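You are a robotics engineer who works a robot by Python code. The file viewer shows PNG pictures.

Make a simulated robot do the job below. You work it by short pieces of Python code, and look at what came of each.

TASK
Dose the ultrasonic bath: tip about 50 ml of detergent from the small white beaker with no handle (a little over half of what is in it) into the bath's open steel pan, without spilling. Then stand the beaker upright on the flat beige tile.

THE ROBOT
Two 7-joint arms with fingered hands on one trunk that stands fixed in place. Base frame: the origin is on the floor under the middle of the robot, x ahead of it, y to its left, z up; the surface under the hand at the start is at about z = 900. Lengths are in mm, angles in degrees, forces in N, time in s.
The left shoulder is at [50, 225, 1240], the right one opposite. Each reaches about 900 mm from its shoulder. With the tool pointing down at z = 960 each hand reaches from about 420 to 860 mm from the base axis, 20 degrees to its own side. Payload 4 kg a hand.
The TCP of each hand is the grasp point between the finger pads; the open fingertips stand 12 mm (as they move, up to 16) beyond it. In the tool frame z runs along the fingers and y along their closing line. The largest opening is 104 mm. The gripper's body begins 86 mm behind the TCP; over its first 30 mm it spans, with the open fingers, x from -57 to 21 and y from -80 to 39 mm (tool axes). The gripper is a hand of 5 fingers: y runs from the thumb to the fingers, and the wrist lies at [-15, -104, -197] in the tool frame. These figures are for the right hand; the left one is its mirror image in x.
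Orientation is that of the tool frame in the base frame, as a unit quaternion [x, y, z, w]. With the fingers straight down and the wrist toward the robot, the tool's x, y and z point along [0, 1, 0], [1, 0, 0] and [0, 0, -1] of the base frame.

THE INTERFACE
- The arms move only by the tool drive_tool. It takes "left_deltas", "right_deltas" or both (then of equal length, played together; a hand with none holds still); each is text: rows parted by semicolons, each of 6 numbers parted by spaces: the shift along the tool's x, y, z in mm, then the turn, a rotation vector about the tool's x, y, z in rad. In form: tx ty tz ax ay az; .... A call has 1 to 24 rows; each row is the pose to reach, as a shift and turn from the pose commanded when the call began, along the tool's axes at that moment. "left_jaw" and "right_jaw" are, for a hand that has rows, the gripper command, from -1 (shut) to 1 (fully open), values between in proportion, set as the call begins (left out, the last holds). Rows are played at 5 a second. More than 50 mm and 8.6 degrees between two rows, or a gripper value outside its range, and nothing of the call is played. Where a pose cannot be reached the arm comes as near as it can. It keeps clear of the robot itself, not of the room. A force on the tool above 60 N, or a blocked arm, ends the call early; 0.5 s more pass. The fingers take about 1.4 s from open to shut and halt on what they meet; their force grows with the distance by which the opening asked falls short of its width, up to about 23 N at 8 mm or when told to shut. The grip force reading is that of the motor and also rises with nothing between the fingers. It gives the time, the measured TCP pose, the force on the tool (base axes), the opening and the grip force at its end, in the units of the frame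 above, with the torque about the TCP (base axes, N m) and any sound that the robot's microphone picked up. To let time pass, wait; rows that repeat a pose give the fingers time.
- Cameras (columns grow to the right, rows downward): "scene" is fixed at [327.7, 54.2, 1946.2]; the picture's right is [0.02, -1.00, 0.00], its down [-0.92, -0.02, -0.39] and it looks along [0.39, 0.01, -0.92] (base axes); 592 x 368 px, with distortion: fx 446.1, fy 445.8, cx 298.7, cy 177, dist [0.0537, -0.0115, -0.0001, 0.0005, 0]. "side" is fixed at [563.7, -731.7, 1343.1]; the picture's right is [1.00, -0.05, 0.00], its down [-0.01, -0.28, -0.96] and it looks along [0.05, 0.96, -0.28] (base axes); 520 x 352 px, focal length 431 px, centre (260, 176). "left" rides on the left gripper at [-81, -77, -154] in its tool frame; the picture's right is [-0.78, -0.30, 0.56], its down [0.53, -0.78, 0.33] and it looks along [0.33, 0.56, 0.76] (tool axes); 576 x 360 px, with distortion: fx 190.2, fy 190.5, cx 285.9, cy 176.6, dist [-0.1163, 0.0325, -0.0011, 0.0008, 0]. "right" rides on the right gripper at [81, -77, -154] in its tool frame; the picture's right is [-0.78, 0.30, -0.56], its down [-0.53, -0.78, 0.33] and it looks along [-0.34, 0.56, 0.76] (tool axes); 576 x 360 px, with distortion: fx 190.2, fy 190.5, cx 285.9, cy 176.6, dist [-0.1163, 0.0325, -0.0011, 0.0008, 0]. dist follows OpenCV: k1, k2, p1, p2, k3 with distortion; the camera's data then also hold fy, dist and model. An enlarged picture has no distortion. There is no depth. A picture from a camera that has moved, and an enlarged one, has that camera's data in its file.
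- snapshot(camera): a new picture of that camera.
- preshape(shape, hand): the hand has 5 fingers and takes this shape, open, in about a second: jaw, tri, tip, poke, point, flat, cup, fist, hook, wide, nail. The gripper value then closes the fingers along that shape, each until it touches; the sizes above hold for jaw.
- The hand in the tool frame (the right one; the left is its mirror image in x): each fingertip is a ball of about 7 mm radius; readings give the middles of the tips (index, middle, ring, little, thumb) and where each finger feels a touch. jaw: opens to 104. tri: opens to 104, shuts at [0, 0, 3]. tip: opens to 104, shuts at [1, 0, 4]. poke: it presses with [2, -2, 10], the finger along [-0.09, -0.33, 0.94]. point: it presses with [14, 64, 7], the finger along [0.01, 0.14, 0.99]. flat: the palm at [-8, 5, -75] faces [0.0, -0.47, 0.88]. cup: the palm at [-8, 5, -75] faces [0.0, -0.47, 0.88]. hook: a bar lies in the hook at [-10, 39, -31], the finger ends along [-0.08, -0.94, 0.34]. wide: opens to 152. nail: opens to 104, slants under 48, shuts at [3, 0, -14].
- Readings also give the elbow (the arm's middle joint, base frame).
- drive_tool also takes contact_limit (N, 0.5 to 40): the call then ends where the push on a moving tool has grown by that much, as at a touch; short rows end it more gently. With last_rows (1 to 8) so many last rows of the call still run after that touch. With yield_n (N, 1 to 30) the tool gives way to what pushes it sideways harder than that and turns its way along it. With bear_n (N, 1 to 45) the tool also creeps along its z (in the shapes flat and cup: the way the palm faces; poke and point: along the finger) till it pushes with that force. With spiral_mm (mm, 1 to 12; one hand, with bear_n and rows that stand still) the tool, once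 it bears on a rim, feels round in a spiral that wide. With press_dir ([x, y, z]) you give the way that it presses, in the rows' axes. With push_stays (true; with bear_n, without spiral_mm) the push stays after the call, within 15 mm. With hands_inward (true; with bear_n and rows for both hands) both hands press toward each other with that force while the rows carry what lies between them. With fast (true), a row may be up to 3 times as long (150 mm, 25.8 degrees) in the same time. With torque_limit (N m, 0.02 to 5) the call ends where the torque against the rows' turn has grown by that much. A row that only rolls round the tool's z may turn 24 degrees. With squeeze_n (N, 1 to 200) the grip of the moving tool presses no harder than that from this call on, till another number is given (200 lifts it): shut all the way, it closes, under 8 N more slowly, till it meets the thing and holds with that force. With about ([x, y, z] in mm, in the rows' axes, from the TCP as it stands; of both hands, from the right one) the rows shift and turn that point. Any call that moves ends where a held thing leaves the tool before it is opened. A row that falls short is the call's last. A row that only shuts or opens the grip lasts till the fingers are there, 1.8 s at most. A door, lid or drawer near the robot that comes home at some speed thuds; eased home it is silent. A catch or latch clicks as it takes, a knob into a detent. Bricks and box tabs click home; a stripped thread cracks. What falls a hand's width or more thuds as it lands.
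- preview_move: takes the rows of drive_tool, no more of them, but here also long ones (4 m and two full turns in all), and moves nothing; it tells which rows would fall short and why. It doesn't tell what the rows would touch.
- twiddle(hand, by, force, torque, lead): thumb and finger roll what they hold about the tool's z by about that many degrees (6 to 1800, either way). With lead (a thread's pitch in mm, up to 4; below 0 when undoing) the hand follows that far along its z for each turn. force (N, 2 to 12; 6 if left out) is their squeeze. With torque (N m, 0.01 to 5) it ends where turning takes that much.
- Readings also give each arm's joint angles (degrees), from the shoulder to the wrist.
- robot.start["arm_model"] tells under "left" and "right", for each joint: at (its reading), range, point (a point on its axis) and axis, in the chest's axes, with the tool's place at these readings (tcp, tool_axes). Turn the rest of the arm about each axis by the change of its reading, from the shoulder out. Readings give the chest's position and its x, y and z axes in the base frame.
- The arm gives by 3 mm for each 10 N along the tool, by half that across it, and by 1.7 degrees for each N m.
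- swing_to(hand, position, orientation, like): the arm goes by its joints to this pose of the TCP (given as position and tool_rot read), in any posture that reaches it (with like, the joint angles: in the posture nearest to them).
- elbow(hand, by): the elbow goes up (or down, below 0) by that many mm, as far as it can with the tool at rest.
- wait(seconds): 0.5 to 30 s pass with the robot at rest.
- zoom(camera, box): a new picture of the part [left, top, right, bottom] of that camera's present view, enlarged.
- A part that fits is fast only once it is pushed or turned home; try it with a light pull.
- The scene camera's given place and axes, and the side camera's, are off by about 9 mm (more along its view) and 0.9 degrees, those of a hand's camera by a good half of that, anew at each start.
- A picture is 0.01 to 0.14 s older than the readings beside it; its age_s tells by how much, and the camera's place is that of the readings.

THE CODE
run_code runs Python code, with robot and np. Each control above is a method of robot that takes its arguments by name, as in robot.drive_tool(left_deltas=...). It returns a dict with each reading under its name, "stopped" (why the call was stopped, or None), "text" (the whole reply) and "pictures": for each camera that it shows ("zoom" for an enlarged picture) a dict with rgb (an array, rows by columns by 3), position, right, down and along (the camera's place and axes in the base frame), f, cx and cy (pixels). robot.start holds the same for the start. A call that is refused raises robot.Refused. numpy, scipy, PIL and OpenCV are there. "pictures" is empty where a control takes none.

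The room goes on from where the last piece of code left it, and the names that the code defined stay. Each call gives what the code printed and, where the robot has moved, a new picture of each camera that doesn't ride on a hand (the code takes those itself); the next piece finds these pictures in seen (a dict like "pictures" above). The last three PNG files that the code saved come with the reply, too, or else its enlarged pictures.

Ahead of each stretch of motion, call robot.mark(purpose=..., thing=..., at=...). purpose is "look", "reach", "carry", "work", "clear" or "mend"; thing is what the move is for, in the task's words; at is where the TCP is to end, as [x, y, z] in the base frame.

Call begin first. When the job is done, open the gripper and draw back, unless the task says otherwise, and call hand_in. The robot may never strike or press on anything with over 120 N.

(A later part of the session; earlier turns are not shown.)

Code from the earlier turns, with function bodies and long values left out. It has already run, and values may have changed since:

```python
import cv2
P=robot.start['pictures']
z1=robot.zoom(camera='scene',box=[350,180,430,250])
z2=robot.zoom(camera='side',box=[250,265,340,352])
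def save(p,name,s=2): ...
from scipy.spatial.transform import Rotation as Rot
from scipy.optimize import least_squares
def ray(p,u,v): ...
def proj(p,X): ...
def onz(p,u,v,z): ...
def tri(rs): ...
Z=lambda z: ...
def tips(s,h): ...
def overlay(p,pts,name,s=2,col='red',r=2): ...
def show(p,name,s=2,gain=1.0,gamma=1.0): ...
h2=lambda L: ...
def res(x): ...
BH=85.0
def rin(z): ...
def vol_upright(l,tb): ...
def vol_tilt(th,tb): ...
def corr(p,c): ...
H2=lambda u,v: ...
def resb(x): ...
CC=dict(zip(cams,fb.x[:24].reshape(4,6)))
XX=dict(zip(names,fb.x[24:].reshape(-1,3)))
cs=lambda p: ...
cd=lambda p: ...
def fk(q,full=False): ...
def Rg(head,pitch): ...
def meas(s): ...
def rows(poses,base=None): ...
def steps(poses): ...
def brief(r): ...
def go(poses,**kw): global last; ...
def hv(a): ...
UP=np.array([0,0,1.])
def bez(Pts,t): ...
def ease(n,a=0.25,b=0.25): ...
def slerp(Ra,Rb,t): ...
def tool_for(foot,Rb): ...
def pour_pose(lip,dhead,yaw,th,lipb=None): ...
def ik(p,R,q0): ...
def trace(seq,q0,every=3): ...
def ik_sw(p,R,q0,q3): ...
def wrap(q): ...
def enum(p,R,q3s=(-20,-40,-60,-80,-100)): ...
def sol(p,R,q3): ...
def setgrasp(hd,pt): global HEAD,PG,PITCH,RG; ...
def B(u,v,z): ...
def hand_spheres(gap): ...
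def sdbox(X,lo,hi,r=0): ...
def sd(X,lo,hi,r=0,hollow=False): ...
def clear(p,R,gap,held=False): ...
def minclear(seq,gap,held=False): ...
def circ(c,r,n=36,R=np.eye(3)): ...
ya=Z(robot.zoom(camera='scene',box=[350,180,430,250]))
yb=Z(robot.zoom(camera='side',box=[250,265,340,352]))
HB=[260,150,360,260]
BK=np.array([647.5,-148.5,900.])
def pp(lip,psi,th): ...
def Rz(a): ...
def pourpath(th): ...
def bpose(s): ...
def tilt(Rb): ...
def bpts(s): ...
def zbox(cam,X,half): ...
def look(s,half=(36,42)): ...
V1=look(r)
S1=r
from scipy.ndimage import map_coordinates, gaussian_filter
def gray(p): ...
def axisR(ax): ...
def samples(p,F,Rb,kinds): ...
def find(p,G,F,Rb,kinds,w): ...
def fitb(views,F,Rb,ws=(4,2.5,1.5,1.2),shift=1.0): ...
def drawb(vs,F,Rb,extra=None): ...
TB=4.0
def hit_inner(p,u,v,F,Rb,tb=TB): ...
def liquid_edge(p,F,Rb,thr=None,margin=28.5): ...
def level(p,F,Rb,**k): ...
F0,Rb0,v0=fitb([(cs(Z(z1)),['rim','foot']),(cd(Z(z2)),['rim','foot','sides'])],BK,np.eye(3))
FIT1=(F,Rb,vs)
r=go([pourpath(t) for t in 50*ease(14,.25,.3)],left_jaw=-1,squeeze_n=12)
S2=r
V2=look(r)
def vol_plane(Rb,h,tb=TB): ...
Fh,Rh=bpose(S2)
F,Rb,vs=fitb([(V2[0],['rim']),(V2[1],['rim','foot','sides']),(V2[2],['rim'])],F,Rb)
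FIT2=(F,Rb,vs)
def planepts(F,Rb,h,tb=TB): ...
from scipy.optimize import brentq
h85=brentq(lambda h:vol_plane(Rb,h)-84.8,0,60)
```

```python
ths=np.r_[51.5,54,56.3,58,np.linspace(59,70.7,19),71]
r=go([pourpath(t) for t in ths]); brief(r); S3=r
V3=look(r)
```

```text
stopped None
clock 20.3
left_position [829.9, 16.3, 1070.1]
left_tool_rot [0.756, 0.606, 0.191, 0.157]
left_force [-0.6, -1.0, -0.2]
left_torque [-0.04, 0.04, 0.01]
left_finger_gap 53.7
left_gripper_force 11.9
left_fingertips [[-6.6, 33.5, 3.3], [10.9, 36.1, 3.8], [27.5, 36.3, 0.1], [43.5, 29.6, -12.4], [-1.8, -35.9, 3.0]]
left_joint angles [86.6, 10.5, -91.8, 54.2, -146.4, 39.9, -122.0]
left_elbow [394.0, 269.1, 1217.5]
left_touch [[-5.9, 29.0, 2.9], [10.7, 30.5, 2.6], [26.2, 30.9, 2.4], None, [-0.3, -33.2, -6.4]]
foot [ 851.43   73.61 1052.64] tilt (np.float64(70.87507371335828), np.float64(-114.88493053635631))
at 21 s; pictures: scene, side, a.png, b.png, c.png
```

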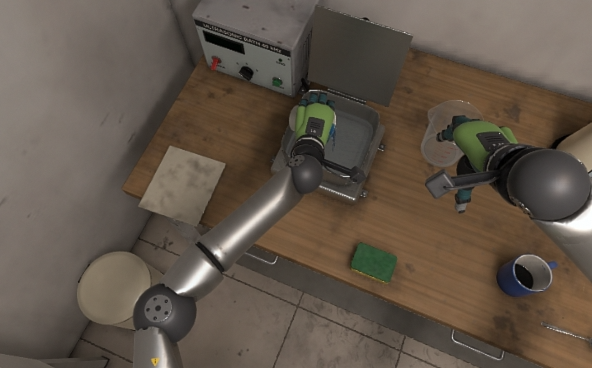

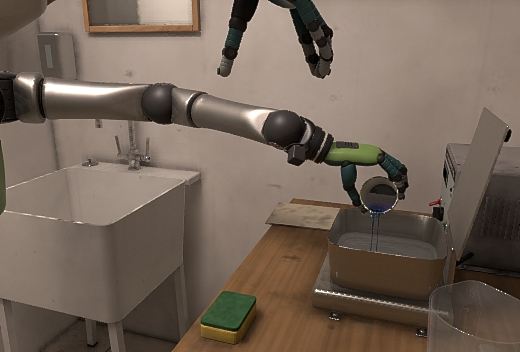

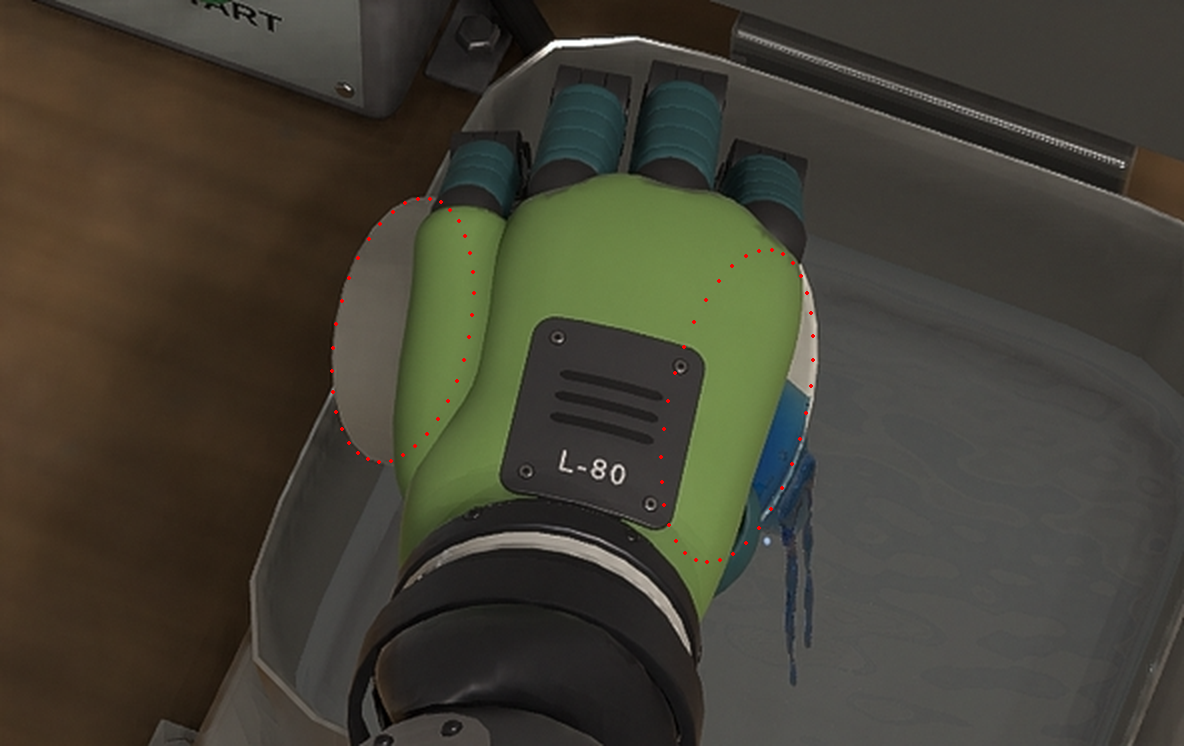

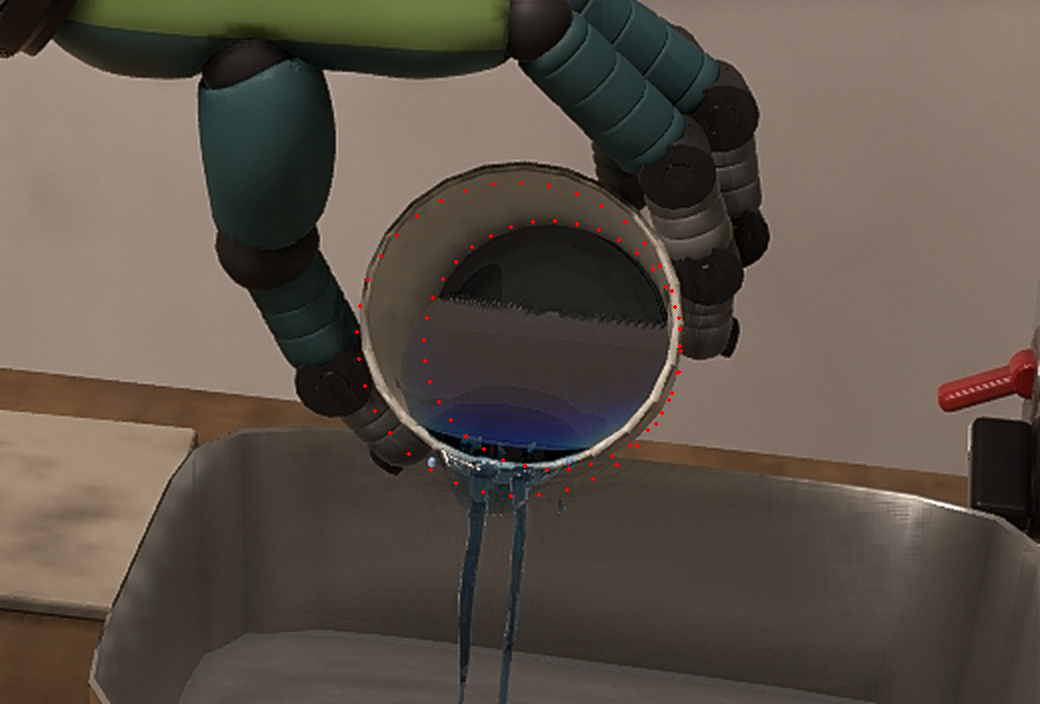

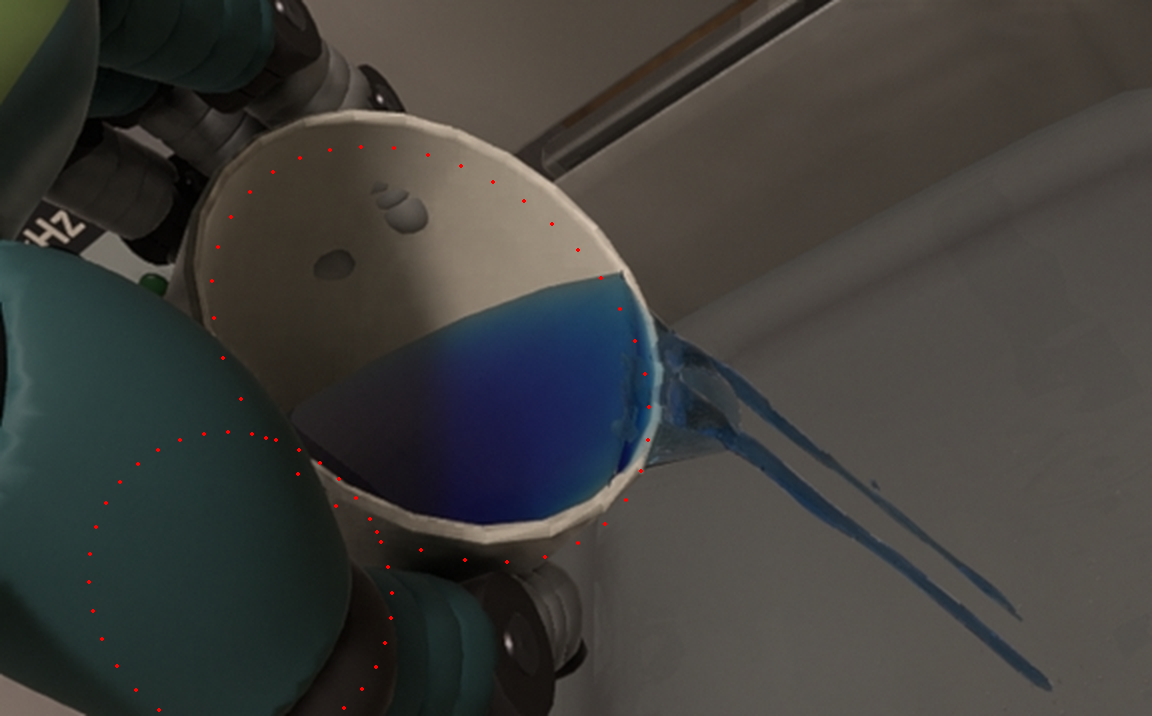

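```python
def snapviews(s):
    F,Rb=bpose(s)
    rs=[robot.zoom(camera='side',box=[int(v) for v in np.r_[proj(P['side'],F+42*Rb[:,2])[0]-32,proj(P['side'],F+42*Rb[:,2])[0]+32]]),robot.zoom(camera='left',box=HB)]
    print([x.get('clock') for x in rs], rs[0]['text'][:200])
    return cd(Z(rs[0])),Z(rs[1])
W4=snapviews(S3)
Fh,Rh=bpose(S3); Fh2,Rh2=bpose(S2)
# carry the last fit along with the hand
Rrel=Rh@Rh2.T; Fp=Fh+Rrel@(FIT2[0]-Fh2); Rp=Rrel@FIT2[1]; print('pred',Fp,tilt(Rp))
def volviews(views,Fp,Rp):
    out=[]
    for p,k in views:
        F,Rb,v=fitb([(p,k)],Fp,Rp,ws=(6,4,2.5,1.5),shift=1.0); out.append((F,Rb,v[0]))
    return out
show(W4[0],'a.png',2,1.3,.8); show(W4[1],'b.png',2,1.2,.8)
```

```text
[None, None] 5.50 times; it has an f, cx and cy of its own
pred [ 840.71   70.9  1054.32] (np.float64(68.21056012174292), np.float64(-113.84887378251747))
at 23 s; pictures: a.png, b.png
```

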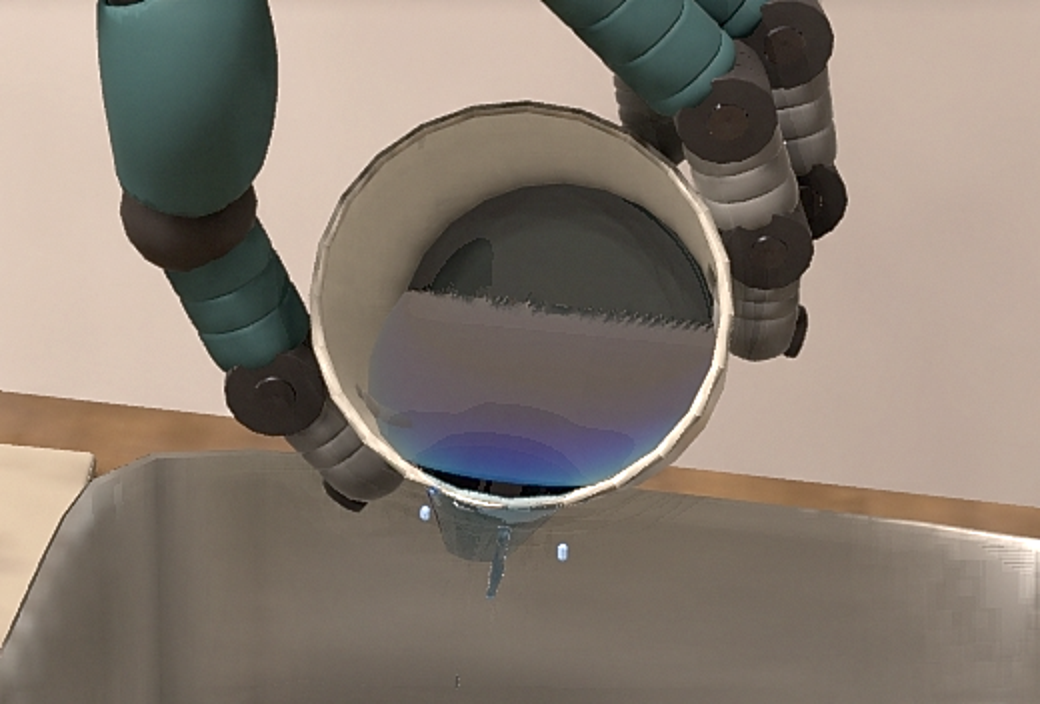

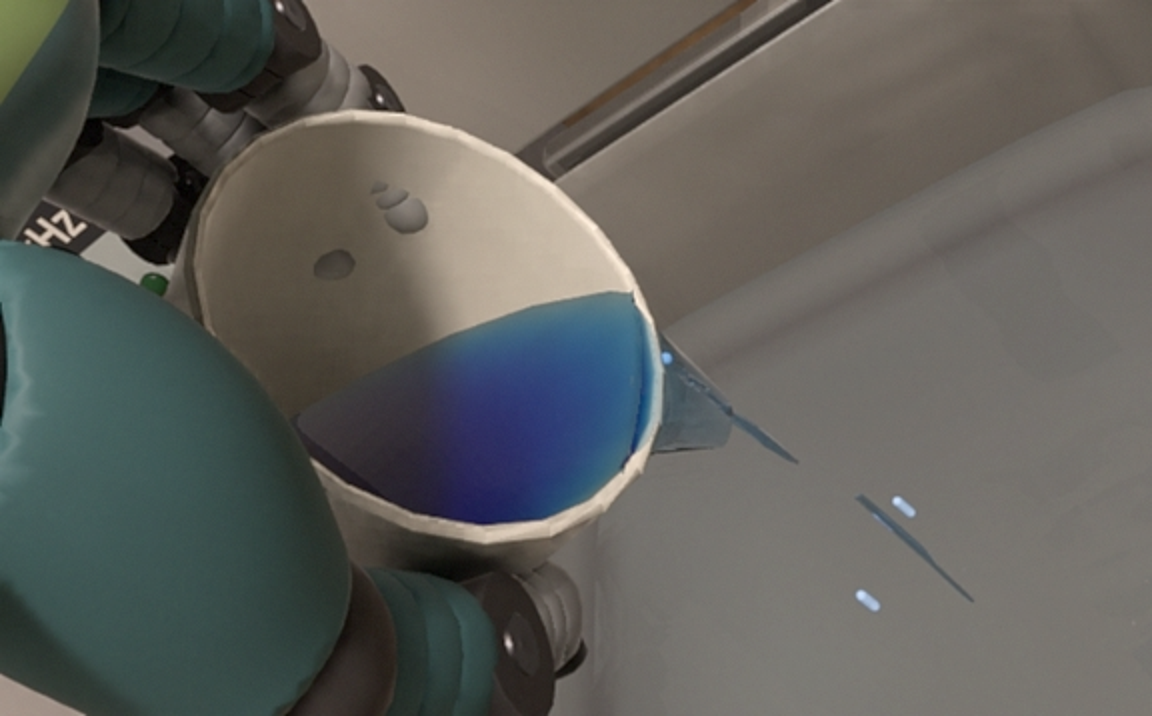

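```python
W5=snapviews(S3)
def Rtilt(th): return Rot.from_euler('y',th,degrees=True).as_matrix()
def volhead(th,hd,tb=TB):
    t=np.radians(th); return vol_plane(Rtilt(th),-(rin(BH)-hd)*np.sin(t)+BH*np.cos(t),tb)
for tb in (2,4,6):
  V0=vol_upright(37.1,tb)
  for hd in (3,3.5,4,4.5): print(tb,hd,[(th,round(float(V0-volhead(th,hd,tb)),1)) for th in (68.2,72,73,74,75,76,77,78)])
# hand camera, calibrated by the earlier fit (the beaker has not moved in the hand)
def handview(p):
    F2,R2,v=FIT2; c=v[2]; q=dict(c); q['rgb']=p['rgb']; return q
def handlevel(p,Rw):
    F2,R2,v=FIT2; q=handview(p)
    a=gaussian_filter(p['rgb'].astype(float),(.7,.7,0)); m=(a[...,2]-a[...,0])>-3
    poly=proj(q,circ(F2+BH*R2[:,2],29.5,60,R2)); mask=np.zeros(m.shape,np.uint8); cv2.fillPoly(mask,[poly.round().astype(np.int32)],1)
    L=(m&(mask>0)).astype(np.uint8); n,lab,st,_=cv2.connectedComponentsWithStats(L); L=(lab==1+np.argmax(st[1:,4])).astype(np.uint8)
    c=max(cv2.findContours(L,cv2.RETR_EXTERNAL,cv2.CHAIN_APPROX_NONE)[0],key=len)[:,0]
    er=cv2.erode(mask,np.ones((5,5),np.uint8)); c=c[er[c[:,1],c[:,0]]>0]
    X=np.array([hit_inner(q,u,v,F2,R2) for u,v in c]); X=X[X[:,2]>35]; h=X@Rw[2]
    print('hand cam h',np.percentile(h,[10,50,90]),'vol',round(vol_plane(Rw,np.median(h)),1)); return X
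handlevel(V2[2],FIT2[1]); handlevel(V3[2],Rp); handlevel(W4[1],Rp); handlevel(W5[1],Rp)
show(W5[0],'a.png',2,1.3,.8); show(W5[1],'b.png',2,1.2,.8)
```

```text
[None, None] 5.50 times; it has an f, cx and cy of its own
2 3 [(68.2, 31.1), (72, 44.8), (73, 48.2), (74, 51.6), (75, 54.8), (76, 57.9), (77, 61.0), (78, 63.9)]
2 3.5 [(68.2, 29.0), (72, 42.8), (73, 46.3), (74, 49.6), (75, 52.9), (76, 56.1), (77, 59.1), (78, 62.1)]
2 4 [(68.2, 26.9), (72, 40.8), (73, 44.3), (74, 47.7), (75, 51.0), (76, 54.2), (77, 57.3), (78, 60.3)]
2 4.5 [(68.2, 24.8), (72, 38.8), (73, 42.3), (74, 45.7), (75, 49.0), (76, 52.2), (77, 55.4), (78, 58.5)]
4 3 [(68.2, 29.2), (72, 42.2), (73, 45.4), (74, 48.6), (75, 51.7), (76, 54.6), (77, 57.5), (78, 60.3)]
4 3.5 [(68.2, 27.1), (72, 40.3), (73, 43.5), (74, 46.7), (75, 49.8), (76, 52.8), (77, 55.8), (78, 58.6)]
4 4 [(68.2, 25.1), (72, 38.3), (73, 41.6), (74, 44.8), (75, 47.9), (76, 51.0), (77, 53.9), (78, 56.8)]
4 4.5 [(68.2, 23.0), (72, 36.3), (73, 39.6), (74, 42.9), (75, 46.0), (76, 49.1), (77, 52.1), (78, 55.0)]
6 3 [(68.2, 27.1), (72, 39.5), (73, 42.6), (74, 45.6), (75, 48.5), (76, 51.3), (77, 54.0), (78, 56.6)]
6 3.5 [(68.2, 25.1), (72, 37.6), (73, 40.7), (74, 43.7), (75, 46.7), (76, 49.5), (77, 52.3), (78, 55.0)]
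6 4 [(68.2, 23.1), (72, 35.7), (73, 38.8), (74, 41.9), (75, 44.8), (76, 47.7), (77, 50.5), (78, 53.3)]
6 4.5 [(68.2, 21.1), (72, 33.8), (73, 36.9), (74, 40.0), (75, 43.0), (76, 45.9), (77, 48.7), (78, 51.5)]
hand cam h [22.59 23.48 24.2 ] vol 80.0
hand cam h [5.68 6.24 6.57] vol 61.4
hand cam h [4.07 4.6  4.99] vol 54.2
hand cam h [3.67 4.2  4.64] vol 52.5
at 26 s; pictures: a.png, b.png
```

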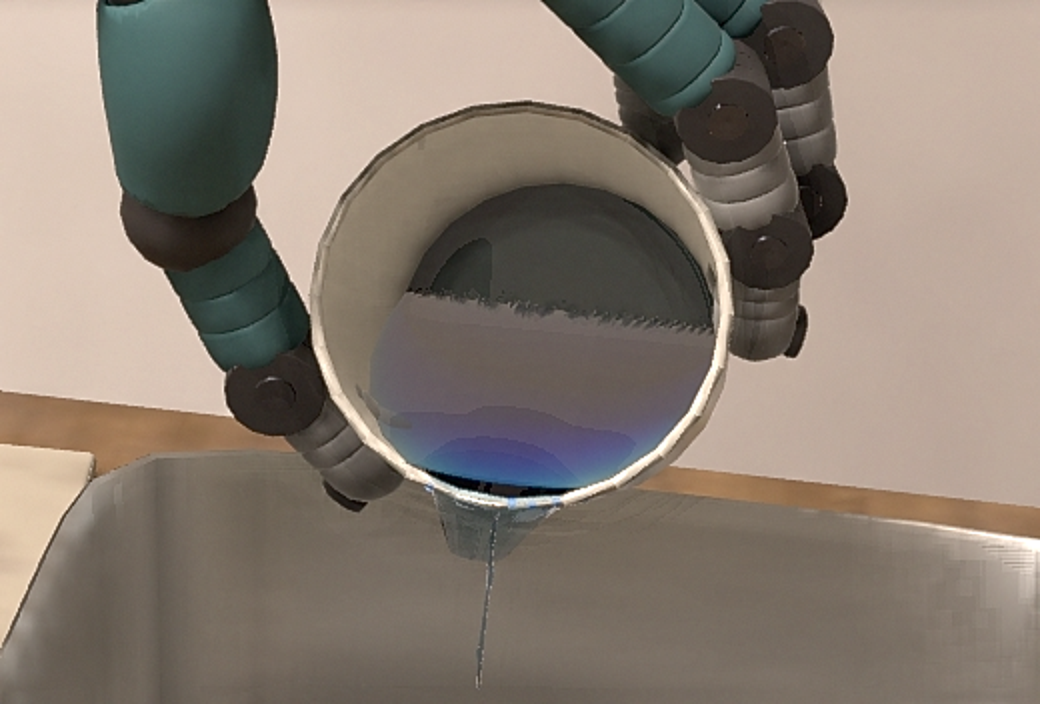

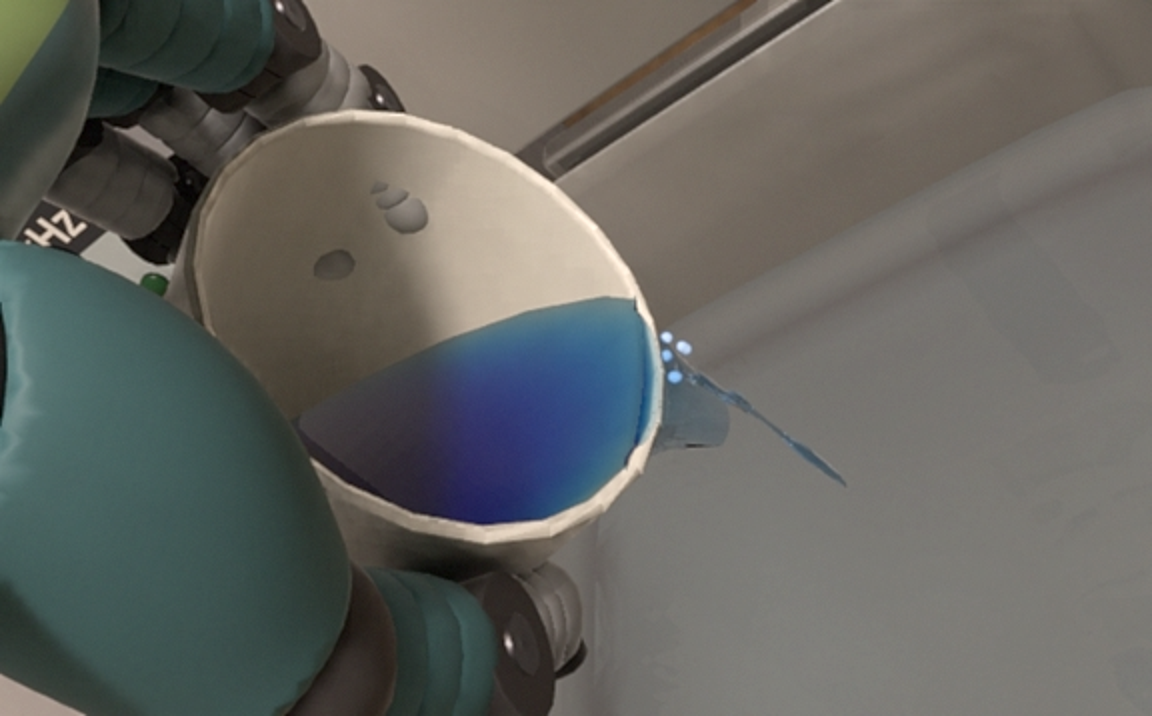

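```python
r=go([pourpath(t) for t in 71+6.7*ease(9,.15,.25)]); brief(r); S4=r
Fh,Rh=bpose(S4); Rrel=Rh@Rh2.T; Fp=Fh+Rrel@(FIT2[0]-Fh2); Rp=Rrel@FIT2[1]; print('pred',Fp,tilt(Rp))
W6=snapviews(S4); handlevel(W6[1],Rp)
show(W6[0],'a.png',2,1.3,.8); show(W6[1],'b.png',2,1.2,.8)
```

```text
stopped None
clock 30.4
left_position [829.6, 15.3, 1071.9]
left_tool_rot [0.757, 0.59, 0.245, 0.135]
left_force [-0.2, 0.8, 0.3]
left_torque [-0.05, 0.02, 0.0]
left_finger_gap 53.7
left_gripper_force 12.0
left_fingertips [[-6.6, 33.5, 3.3], [10.9, 36.1, 3.8], [27.5, 36.3, 0.1], [43.5, 29.6, -12.4], [-1.8, -35.9, 3.0]]
left_joint angles [87.1, 9.4, -94.1, 55.2, -152.4, 42.3, -120.7]
left_elbow [397.0, 265.8, 1221.0]
left_touch [[-6.5, 29.7, 2.6], [11.2, 30.4, 3.4], [25.4, 31.0, 2.0], None, [-0.4, -32.9, -6.4]]
pred [ 841.16   71.22 1062.61] (np.float64(75.1095336861178), np.float64(-114.07575521168948))
[None, None] 5.50 times; it has an f, cx and cy of its own
hand cam h [-5.22 -4.19 -4.02] vol 39.3
at 31 s; pictures: scene, side, a.png, b.png
```

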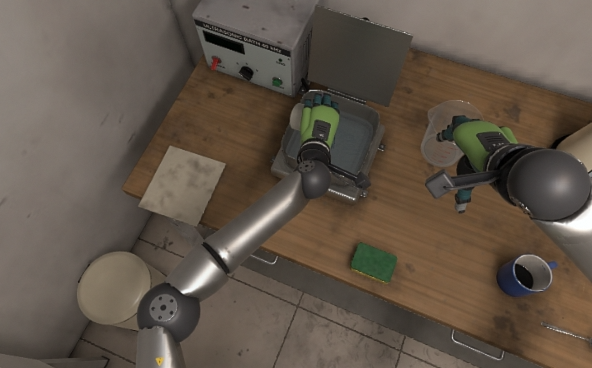

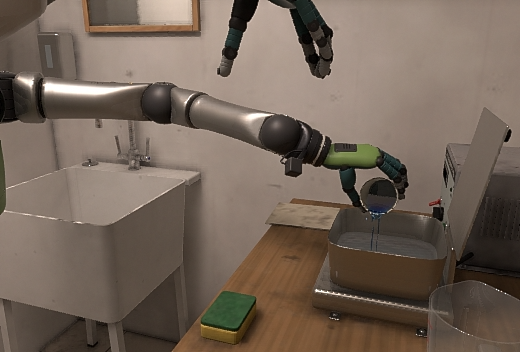

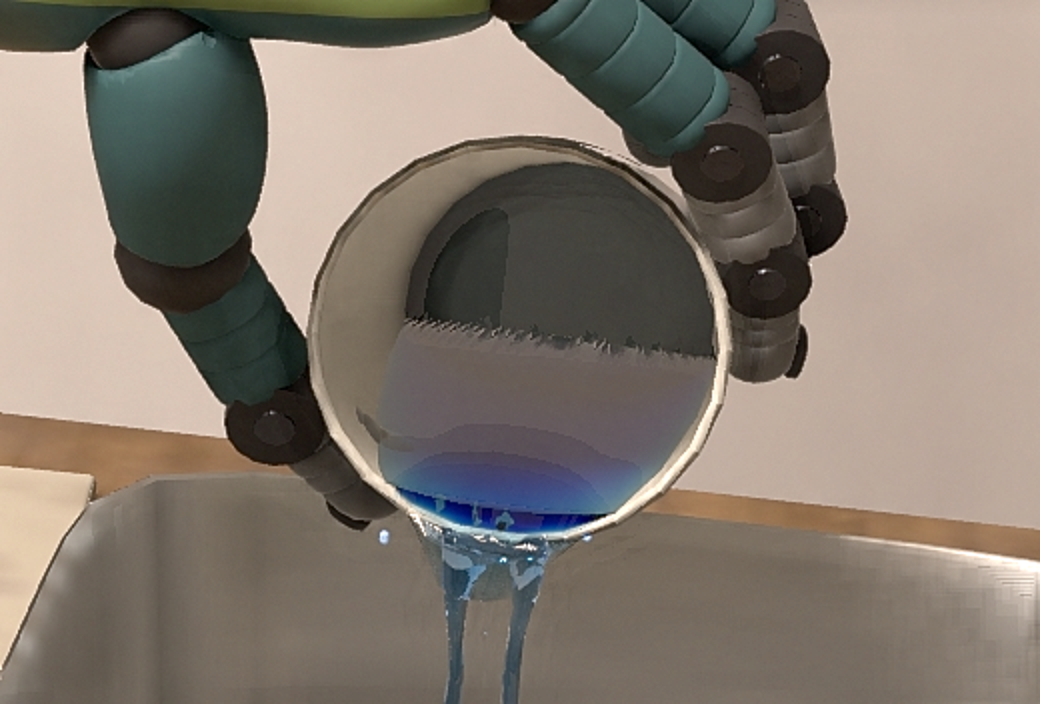

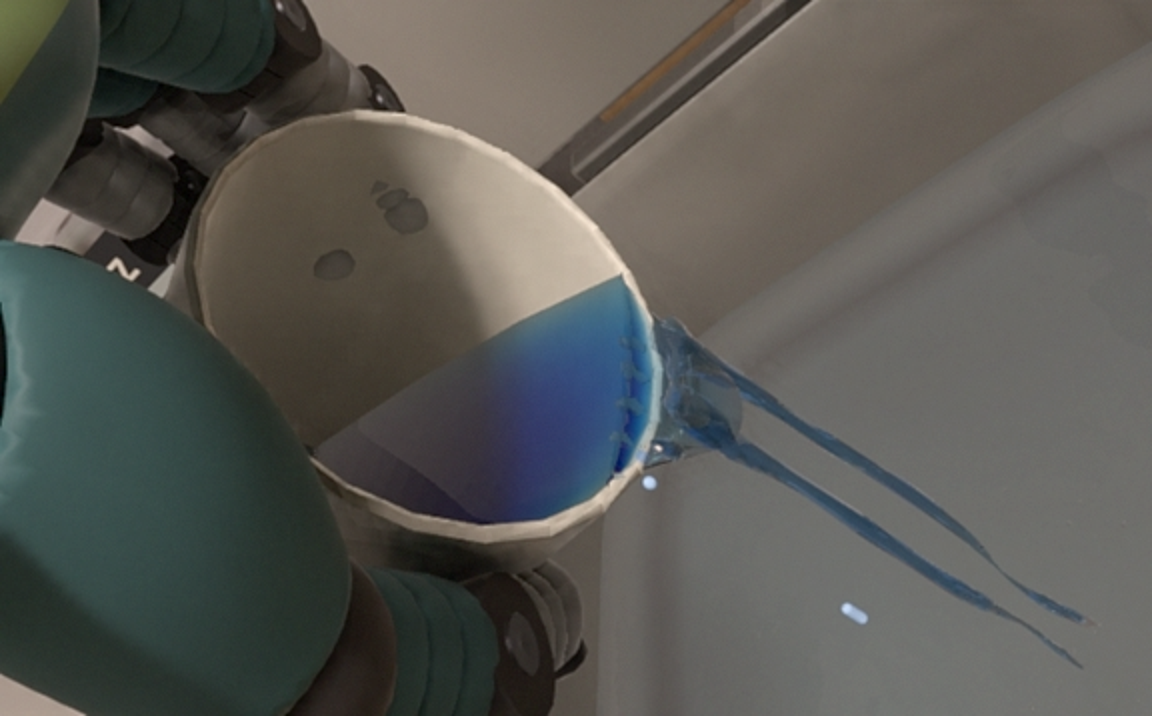

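```python
def poured():
    p=Z(robot.zoom(camera='left',box=HB)); X=handlevel(p,Rp); return 80.0-vol_plane(Rp,np.median(X@Rp[2])),p
for i in range(3):
    v,W7=poured(); print('poured',v)
    if v>=48.5: break
    robot.wait(seconds=0.8)
if v>=46:
    r=go([pourpath(t) for t in 77.7*(1-ease(16,.12,.3))]); brief(r); S5=r
    V5=look(r)
```

```text
hand cam h [-7.05 -6.14 -5.78] vol 31.7
poured 48.291833256952415
hand cam h [-7.17 -6.36 -6.  ] vol 30.9
poured 49.11678672644062
stopped None
clock 37.7
left_position [827.4, 31.8, 1105.3]
left_tool_rot [0.478, 0.712, -0.289, 0.424]
left_force [-0.2, -0.6, -0.6]
left_torque [-0.02, 0.0, 0.01]
left_finger_gap 53.6
left_gripper_force 11.9
left_fingertips [[-6.6, 33.5, 3.3], [10.9, 36.1, 3.8], [27.5, 36.3, 0.1], [43.5, 29.6, -12.4], [0.4, -34.6, 2.8]]
left_joint angles [76.0, 19.8, -70.2, 56.2, -120.8, 27.7, -95.1]
left_elbow [377.9, 325.7, 1165.0]
left_touch [[-5.6, 28.4, 3.5], [11.7, 29.6, 3.3], [26.1, 31.1, 1.7], None, [0.1, -33.5, -6.7]]
foot [ 823.06   35.76 1041.91] tilt (np.float64(0.26529638200685346), np.float64(25.72275942413316))
at 38 s; pictures: scene, side, a.png, b.png, c.png
```

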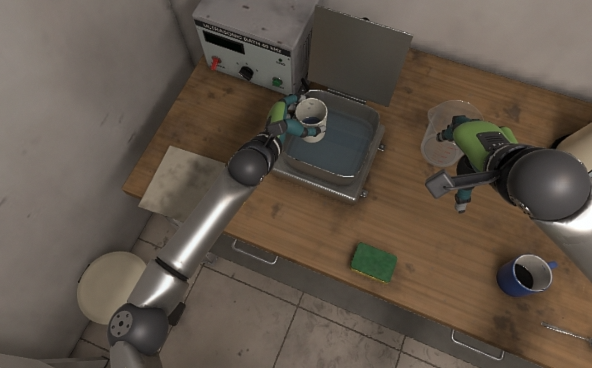

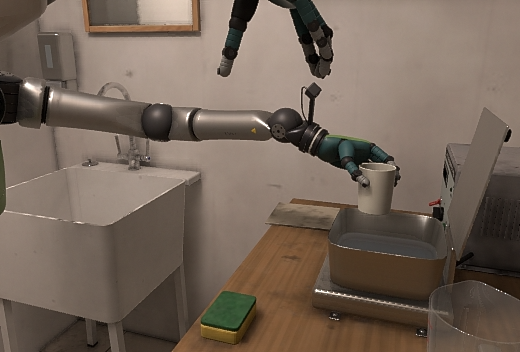

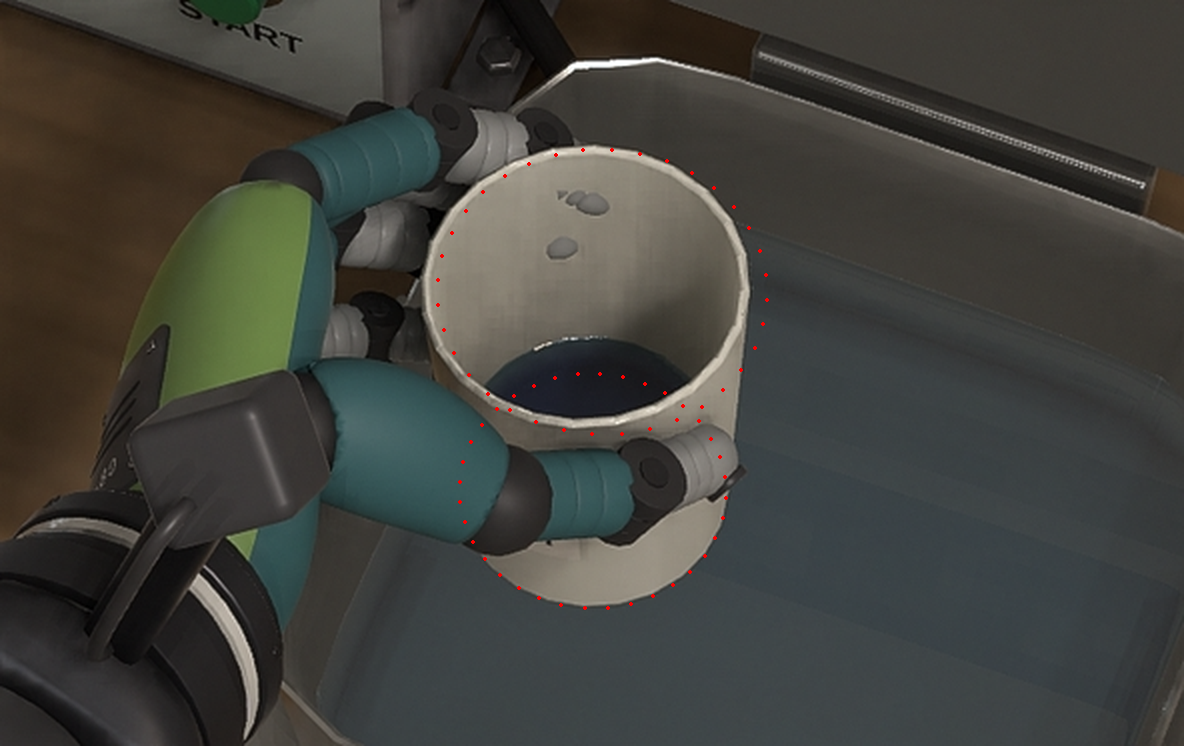

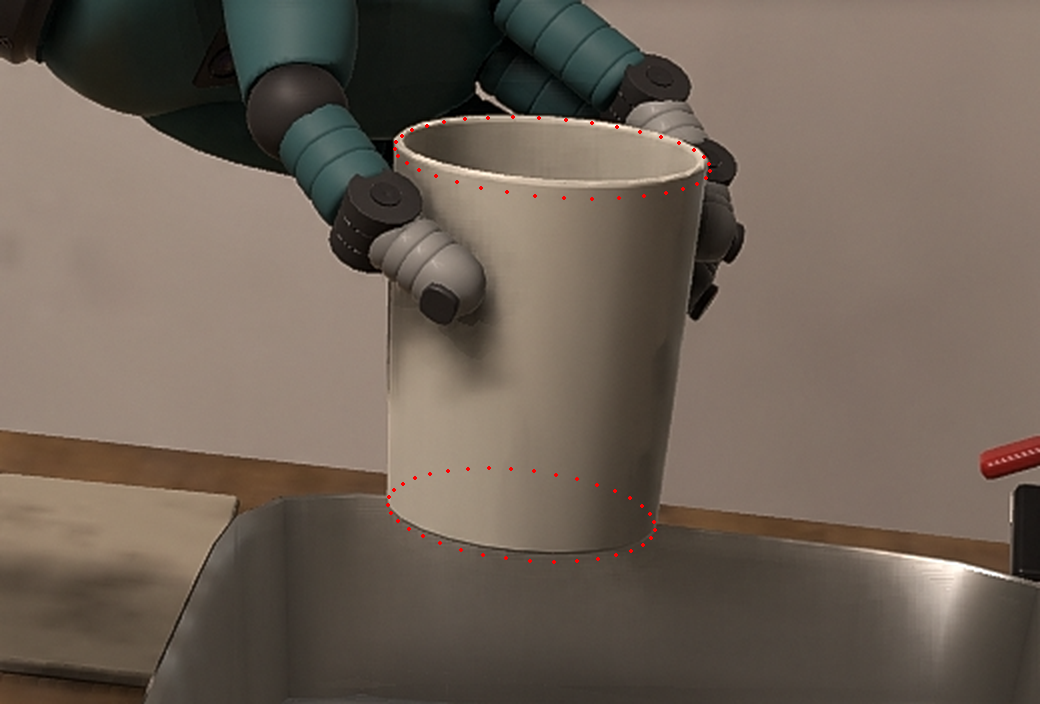

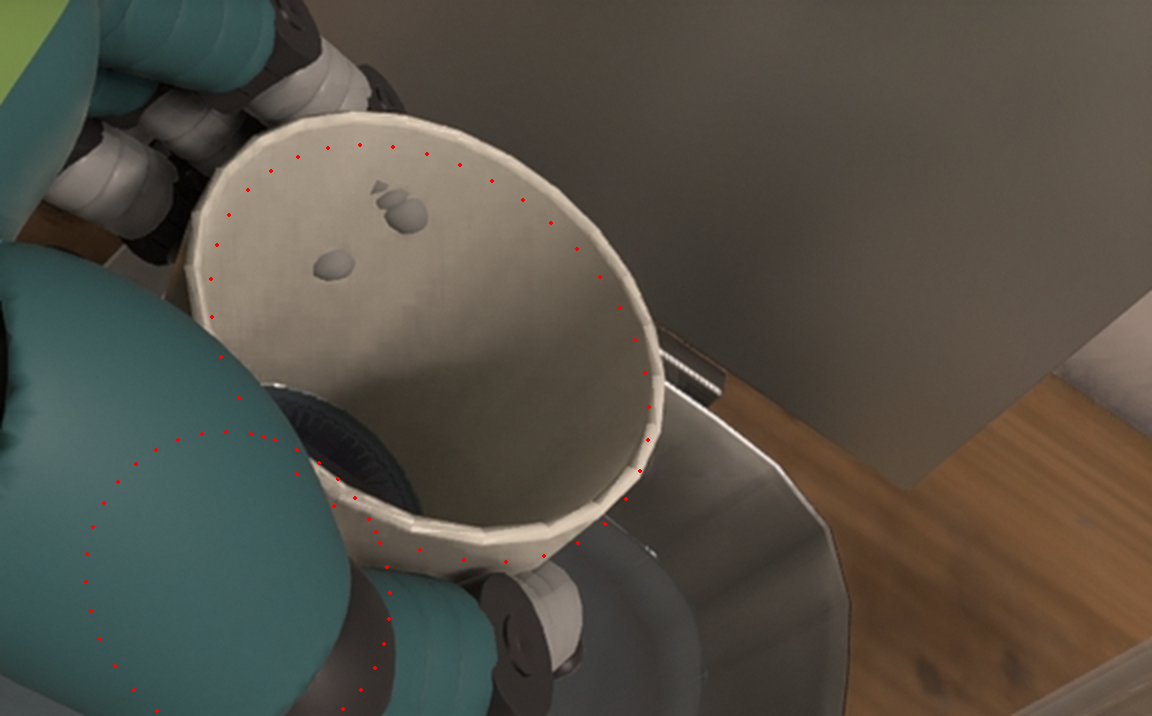

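```python
F,Rb,vs=fitb([(V5[0],['rim','foot','sides']),(V5[1],['rim','foot','sides'])],*bpose(S5)); FIT5=(F,Rb,vs)
for thr in (50,65,80):
    level(FIT1[2][0],FIT1[0],FIT1[1],thr=thr); level(vs[0],F,Rb,thr=thr)
# hand camera, same calibration for both pictures
for p,s in ((V1[2],S1),(V5[2],S5)):
    Rw=bpose(s)[1]@Rh2.T@FIT2[1]
    X=liquid_edge(handview(p),FIT2[0],FIT2[1],thr=70,margin=26); h=X@Rw[2]/Rw[2,2]; print(np.percentile(h,[10,30,50,70]),vol_upright(np.percentile(h,30),TB))
# true beaker pose in the hand: average of fits, less the fit's bias of about 0.5 deg
Fh,Rh=bpose(S5)
ax=(Rb[:,2]+(Rh@Rh2.T@FIT2[1])[:,2])/2-np.radians(.4)*hv(86); ax/=np.linalg.norm(ax); print('axis',ax,np.degrees(np.arccos(ax[2])))
Rc=axisR(ax); p5,R5=meas(S5); F5=Fh+[0.5,0,0.8]
def tool2(foot,yaw,k=1.0):
    Rk=Rot.from_rotvec(-k*Rot.from_matrix(Rc).as_rotvec()).as_matrix(); M=Rz(yaw)@Rk
    return foot+M@(p5-F5),M@R5
TILE=np.mean([XX[k] for k in ('tNL','tNR','tFL','tFR')],0); print('tile',TILE)
TG=TILE+3*hv(-21.5); YAW=14
ts=ease(20,.25,.3)
carry2=[tool2(bez([F5,F5+[-30,130,35],TG+[0,-15,150],TG+[0,0,14]],t),YAW*t,min(1,2*t)) for t in ts]
print(steps(carry2).max(0),minclear(carry2,60,True))
q=trace(carry2+[tool2(TG,YAW)],S5['left_joint angles'])
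print(robot.preview_move(left_deltas=rows(carry2+[tool2(TG-3*UP,YAW)]))['text'])
```

```text
fit foot [ 823.85   33.86 1042.93] tilt [ 2.75 71.82] n [104, 120] med 0.11 shift [-4.21  1.28 -3.77 -1.99]
level [32.81 34.88 36.62] vol 78.3
level [15.07 15.88 17.49] vol 29.1
level [36.06 36.59 37.84] vol 82.9
level [15.52 16.76 34.46] vol 31.3
level [36.23 37.07 54.16] vol 84.2
level [15.77 19.   53.49] vol 36.9
[34.34 34.53 34.73 35.01] 77.36882525795677
[20.18 32.94 40.18 42.42] 73.11423207674396
axis [0.02 0.04 1.  ] 2.5125981786490024
tile [740.03 357.44 905.06]
[29.67  1.03] {'pan': (30, 2), 'base': (108, 0), 'sponge': (253, 0), 'lid': (91, 0), 'box': (108, 0), 'table': (17, 19), 'rhand': (156, 0)}
0 [  76.   20.  -70.   57. -121.   28.  -95.] tcp [ 827.   34. 1106.] elb [ 377.  328. 1165.] wr [ 662.  163. 1187.]
3 [  76.   26.  -69.   63. -122.   30.  -93.] tcp [ 817.   76. 1115.] elb [ 363.  364. 1166.] wr [ 649.  199. 1196.]
6 [  74.   38.  -68.   72. -121.   30.  -93.] tcp [ 795.  159. 1119.] elb [ 329.  424. 1167.] wr [ 621.  272. 1201.]
9 [  71.   48.  -68.   77. -118.   28.  -96.] tcp [ 774.  240. 1105.] elb [ 289.  471. 1166.] wr [ 593.  343. 1188.]
12 [  67.   54.  -69.   77. -114.   22.  -99.] tcp [ 757.  306. 1069.] elb [ 255.  498. 1160.] wr [ 571.  400. 1152.]
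15 [  62.   56.  -69.   74. -114.   15.  -99.] tcp [ 748.  343. 1016.] elb [ 240.  504. 1145.] wr [ 558.  429. 1098.]
18 [  58.   55.  -68.   72. -118.   12.  -97.] tcp [747. 350. 984.] elb [ 238.  500. 1130.] wr [ 556.  432. 1066.]
20 [  57.   54.  -69.   70. -118.   10.  -98.] tcp [747. 351. 968.] elb [ 240.  496. 1124.] wr [ 555.  432. 1050.]
every row is in reach
left fingertips at the last pose, as now bent (base frame): [[778.0, 365.0, 969.0], [775.0, 374.0, 954.0], [769.0, 384.0, 942.0], [754.0, 395.0, 934.0], [721.0, 329.0, 962.0]]
at 38 s; pictures: scene, side
```

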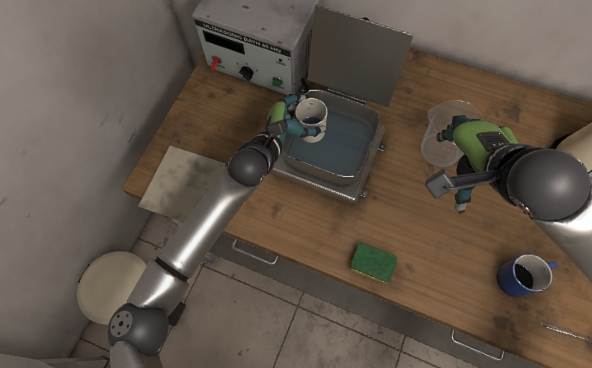

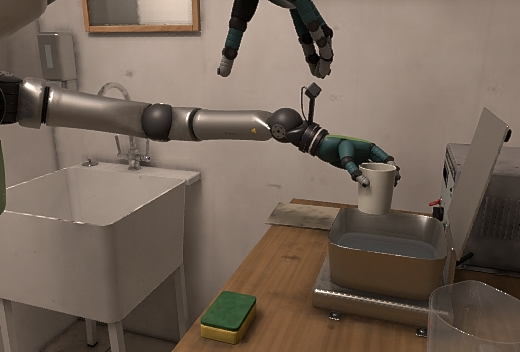

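```python
print('sink corner',tri([ray(cd(P['side']),186,180),ray(corr(P['left'],CC['left']),*H2(440,640))]))
print('sink corner2',tri([ray(cd(P['side']),200,174),ray(corr(P['left'],CC['left']),*H2(408,616))]))
print('sink front',tri([ray(cd(P['side']),113,226),ray(corr(P['left'],CC['left']),*H2(728,662))]))
for YAW in (14,20,24):
    carry2=[tool2(bez([F5,F5+[-30,130,35],TG+[0,-15,150],TG+[0,0,14]],t),YAW*t,min(1,2*t)) for t in ts]
    q=trace(carry2+[tool2(TG,YAW)],S5['left_joint angles'],10)
```

```text
sink corner (array([354.15, 870.78, 850.81]), [5.1, 5.1])
sink corner2 (array([402.  , 977.12, 843.51]), [1.7, 1.7])
sink front (array([254.56, 338.25, 890.14]), [22.5, 22.5])
0 [  76.   20.  -70.   57. -121.   28.  -95.] tcp [ 827.   34. 1106.] elb [ 377.  328. 1165.] wr [ 662.  163. 1187.]
10 [  70.   50.  -68.   77. -116.   26.  -97.] tcp [ 767.  264. 1096.] elb [ 276.  482. 1165.] wr [ 585.  364. 1178.]
20 [  57.   54.  -69.   70. -118.   10.  -98.] tcp [747. 351. 968.] elb [ 240.  496. 1124.] wr [ 555.  432. 1050.]
0 [  76.   20.  -70.   57. -121.   28.  -95.] tcp [ 827.   34. 1106.] elb [ 377.  328. 1165.] wr [ 662.  163. 1187.]
10 [  69.   50.  -66.   80. -127.   29.  -86.] tcp [ 768.  264. 1096.] elb [ 275.  481. 1160.] wr [ 580.  353. 1178.]
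20 [  50.   52.  -58.   75. -146.   18.  -74.] tcp [747. 351. 968.] elb [ 232.  491. 1101.] wr [ 549.  412. 1050.]
0 [  76.   20.  -70.   57. -121.   28.  -95.] tcp [ 827.   34. 1106.] elb [ 377.  328. 1165.] wr [ 662.  163. 1187.]
10 [  67.   50.  -65.   81. -133.   31.  -80.] tcp [ 768.  264. 1096.] elb [ 275.  480. 1156.] wr [ 576.  346. 1178.]
20 [  48.   51.  -55.   77. -157.   23.  -64.] tcp [748. 352. 968.] elb [ 229.  487. 1092.] wr [ 545.  399. 1050.]
at 38 s; pictures: none, as the robot has not moved
```

```python
YAW=17
carry2=[tool2(bez([F5,F5+[-30,130,35],TG+[0,-15,150],TG+[0,0,12]],t),YAW*t,min(1,2*t)) for t in ts]
robot.mark(purpose='carry',thing='small white beaker, onto the beige tile',at=[float(v) for v in tool2(TG,YAW)[0]])
r=go(carry2); brief(r)
if not r['stopped']:
    r=go([tool2(TG+z*UP,YAW) for z in (9,6,4,2.5,1,-0.5,-2,-3.5,-5,-6.5)],contact_limit=2.5); brief(r); S6=r
    print(tool2(TG,YAW)[0])
    a=cs(zbox('scene',TG+30*UP,52)); b=cd(zbox('side',TG+40*UP,36))
    pts=np.vstack([circ(TG+BH*UP,34),circ(TG,29.7)]); overlay(a,pts,'a.png',r=1.5); overlay(b,pts,'b.png',r=1.5)
```

```text
stopped None
clock 42.0
left_position [748.6, 351.0, 979.3]
left_tool_rot [0.377, 0.778, -0.206, 0.459]
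left_force [0.0, 0.2, -0.7]
left_torque [0.0, 0.0, 0.0]
left_finger_gap 53.4
left_gripper_force 11.8
left_fingertips [[-6.6, 33.5, 3.3], [10.9, 36.1, 3.8], [27.5, 36.3, 0.1], [43.5, 29.6, -12.4], [-1.5, -34.6, 3.3]]
left_joint angles [53.0, 53.3, -61.2, 73.7, -134.2, 15.8, -84.0]
left_elbow [233.1, 495.8, 1111.7]
left_touch [[-6.7, 29.0, 2.9], [10.8, 30.4, 1.8], [25.5, 31.2, 2.2], None, [-0.3, -33.4, -7.3]]
stopped stopped in row 9 (left hand): the force on the tool changed by as much as was asked; the commanded pose now lies on the row's line, as far along as the tool got
clock 44.3
left_position [747.3, 350.3, 968.3]
left_tool_rot [0.378, 0.778, -0.202, 0.46]
left_force [0.5, 0.2, 0.6]
left_torque [-0.01, -0.03, 0.0]
left_finger_gap 53.4
left_gripper_force 11.8
left_fingertips [[-6.6, 33.5, 3.3], [11.1, 34.0, 4.9], [26.7, 34.4, -0.3], [43.5, 29.6, -12.4], [-1.5, -34.6, 3.3]]
left_joint angles [51.9, 52.6, -60.9, 72.6, -135.0, 14.6, -84.0]
left_elbow [235.6, 489.2, 1107.8]
left_touch [[-5.9, 28.4, 3.1], [11.0, 30.2, 2.6], [26.0, 31.7, 1.5], None, [-0.9, -32.4, -6.8]]
[747.13 350.98 967.52]
at 44 s; pictures: scene, side, a.png, b.png
```

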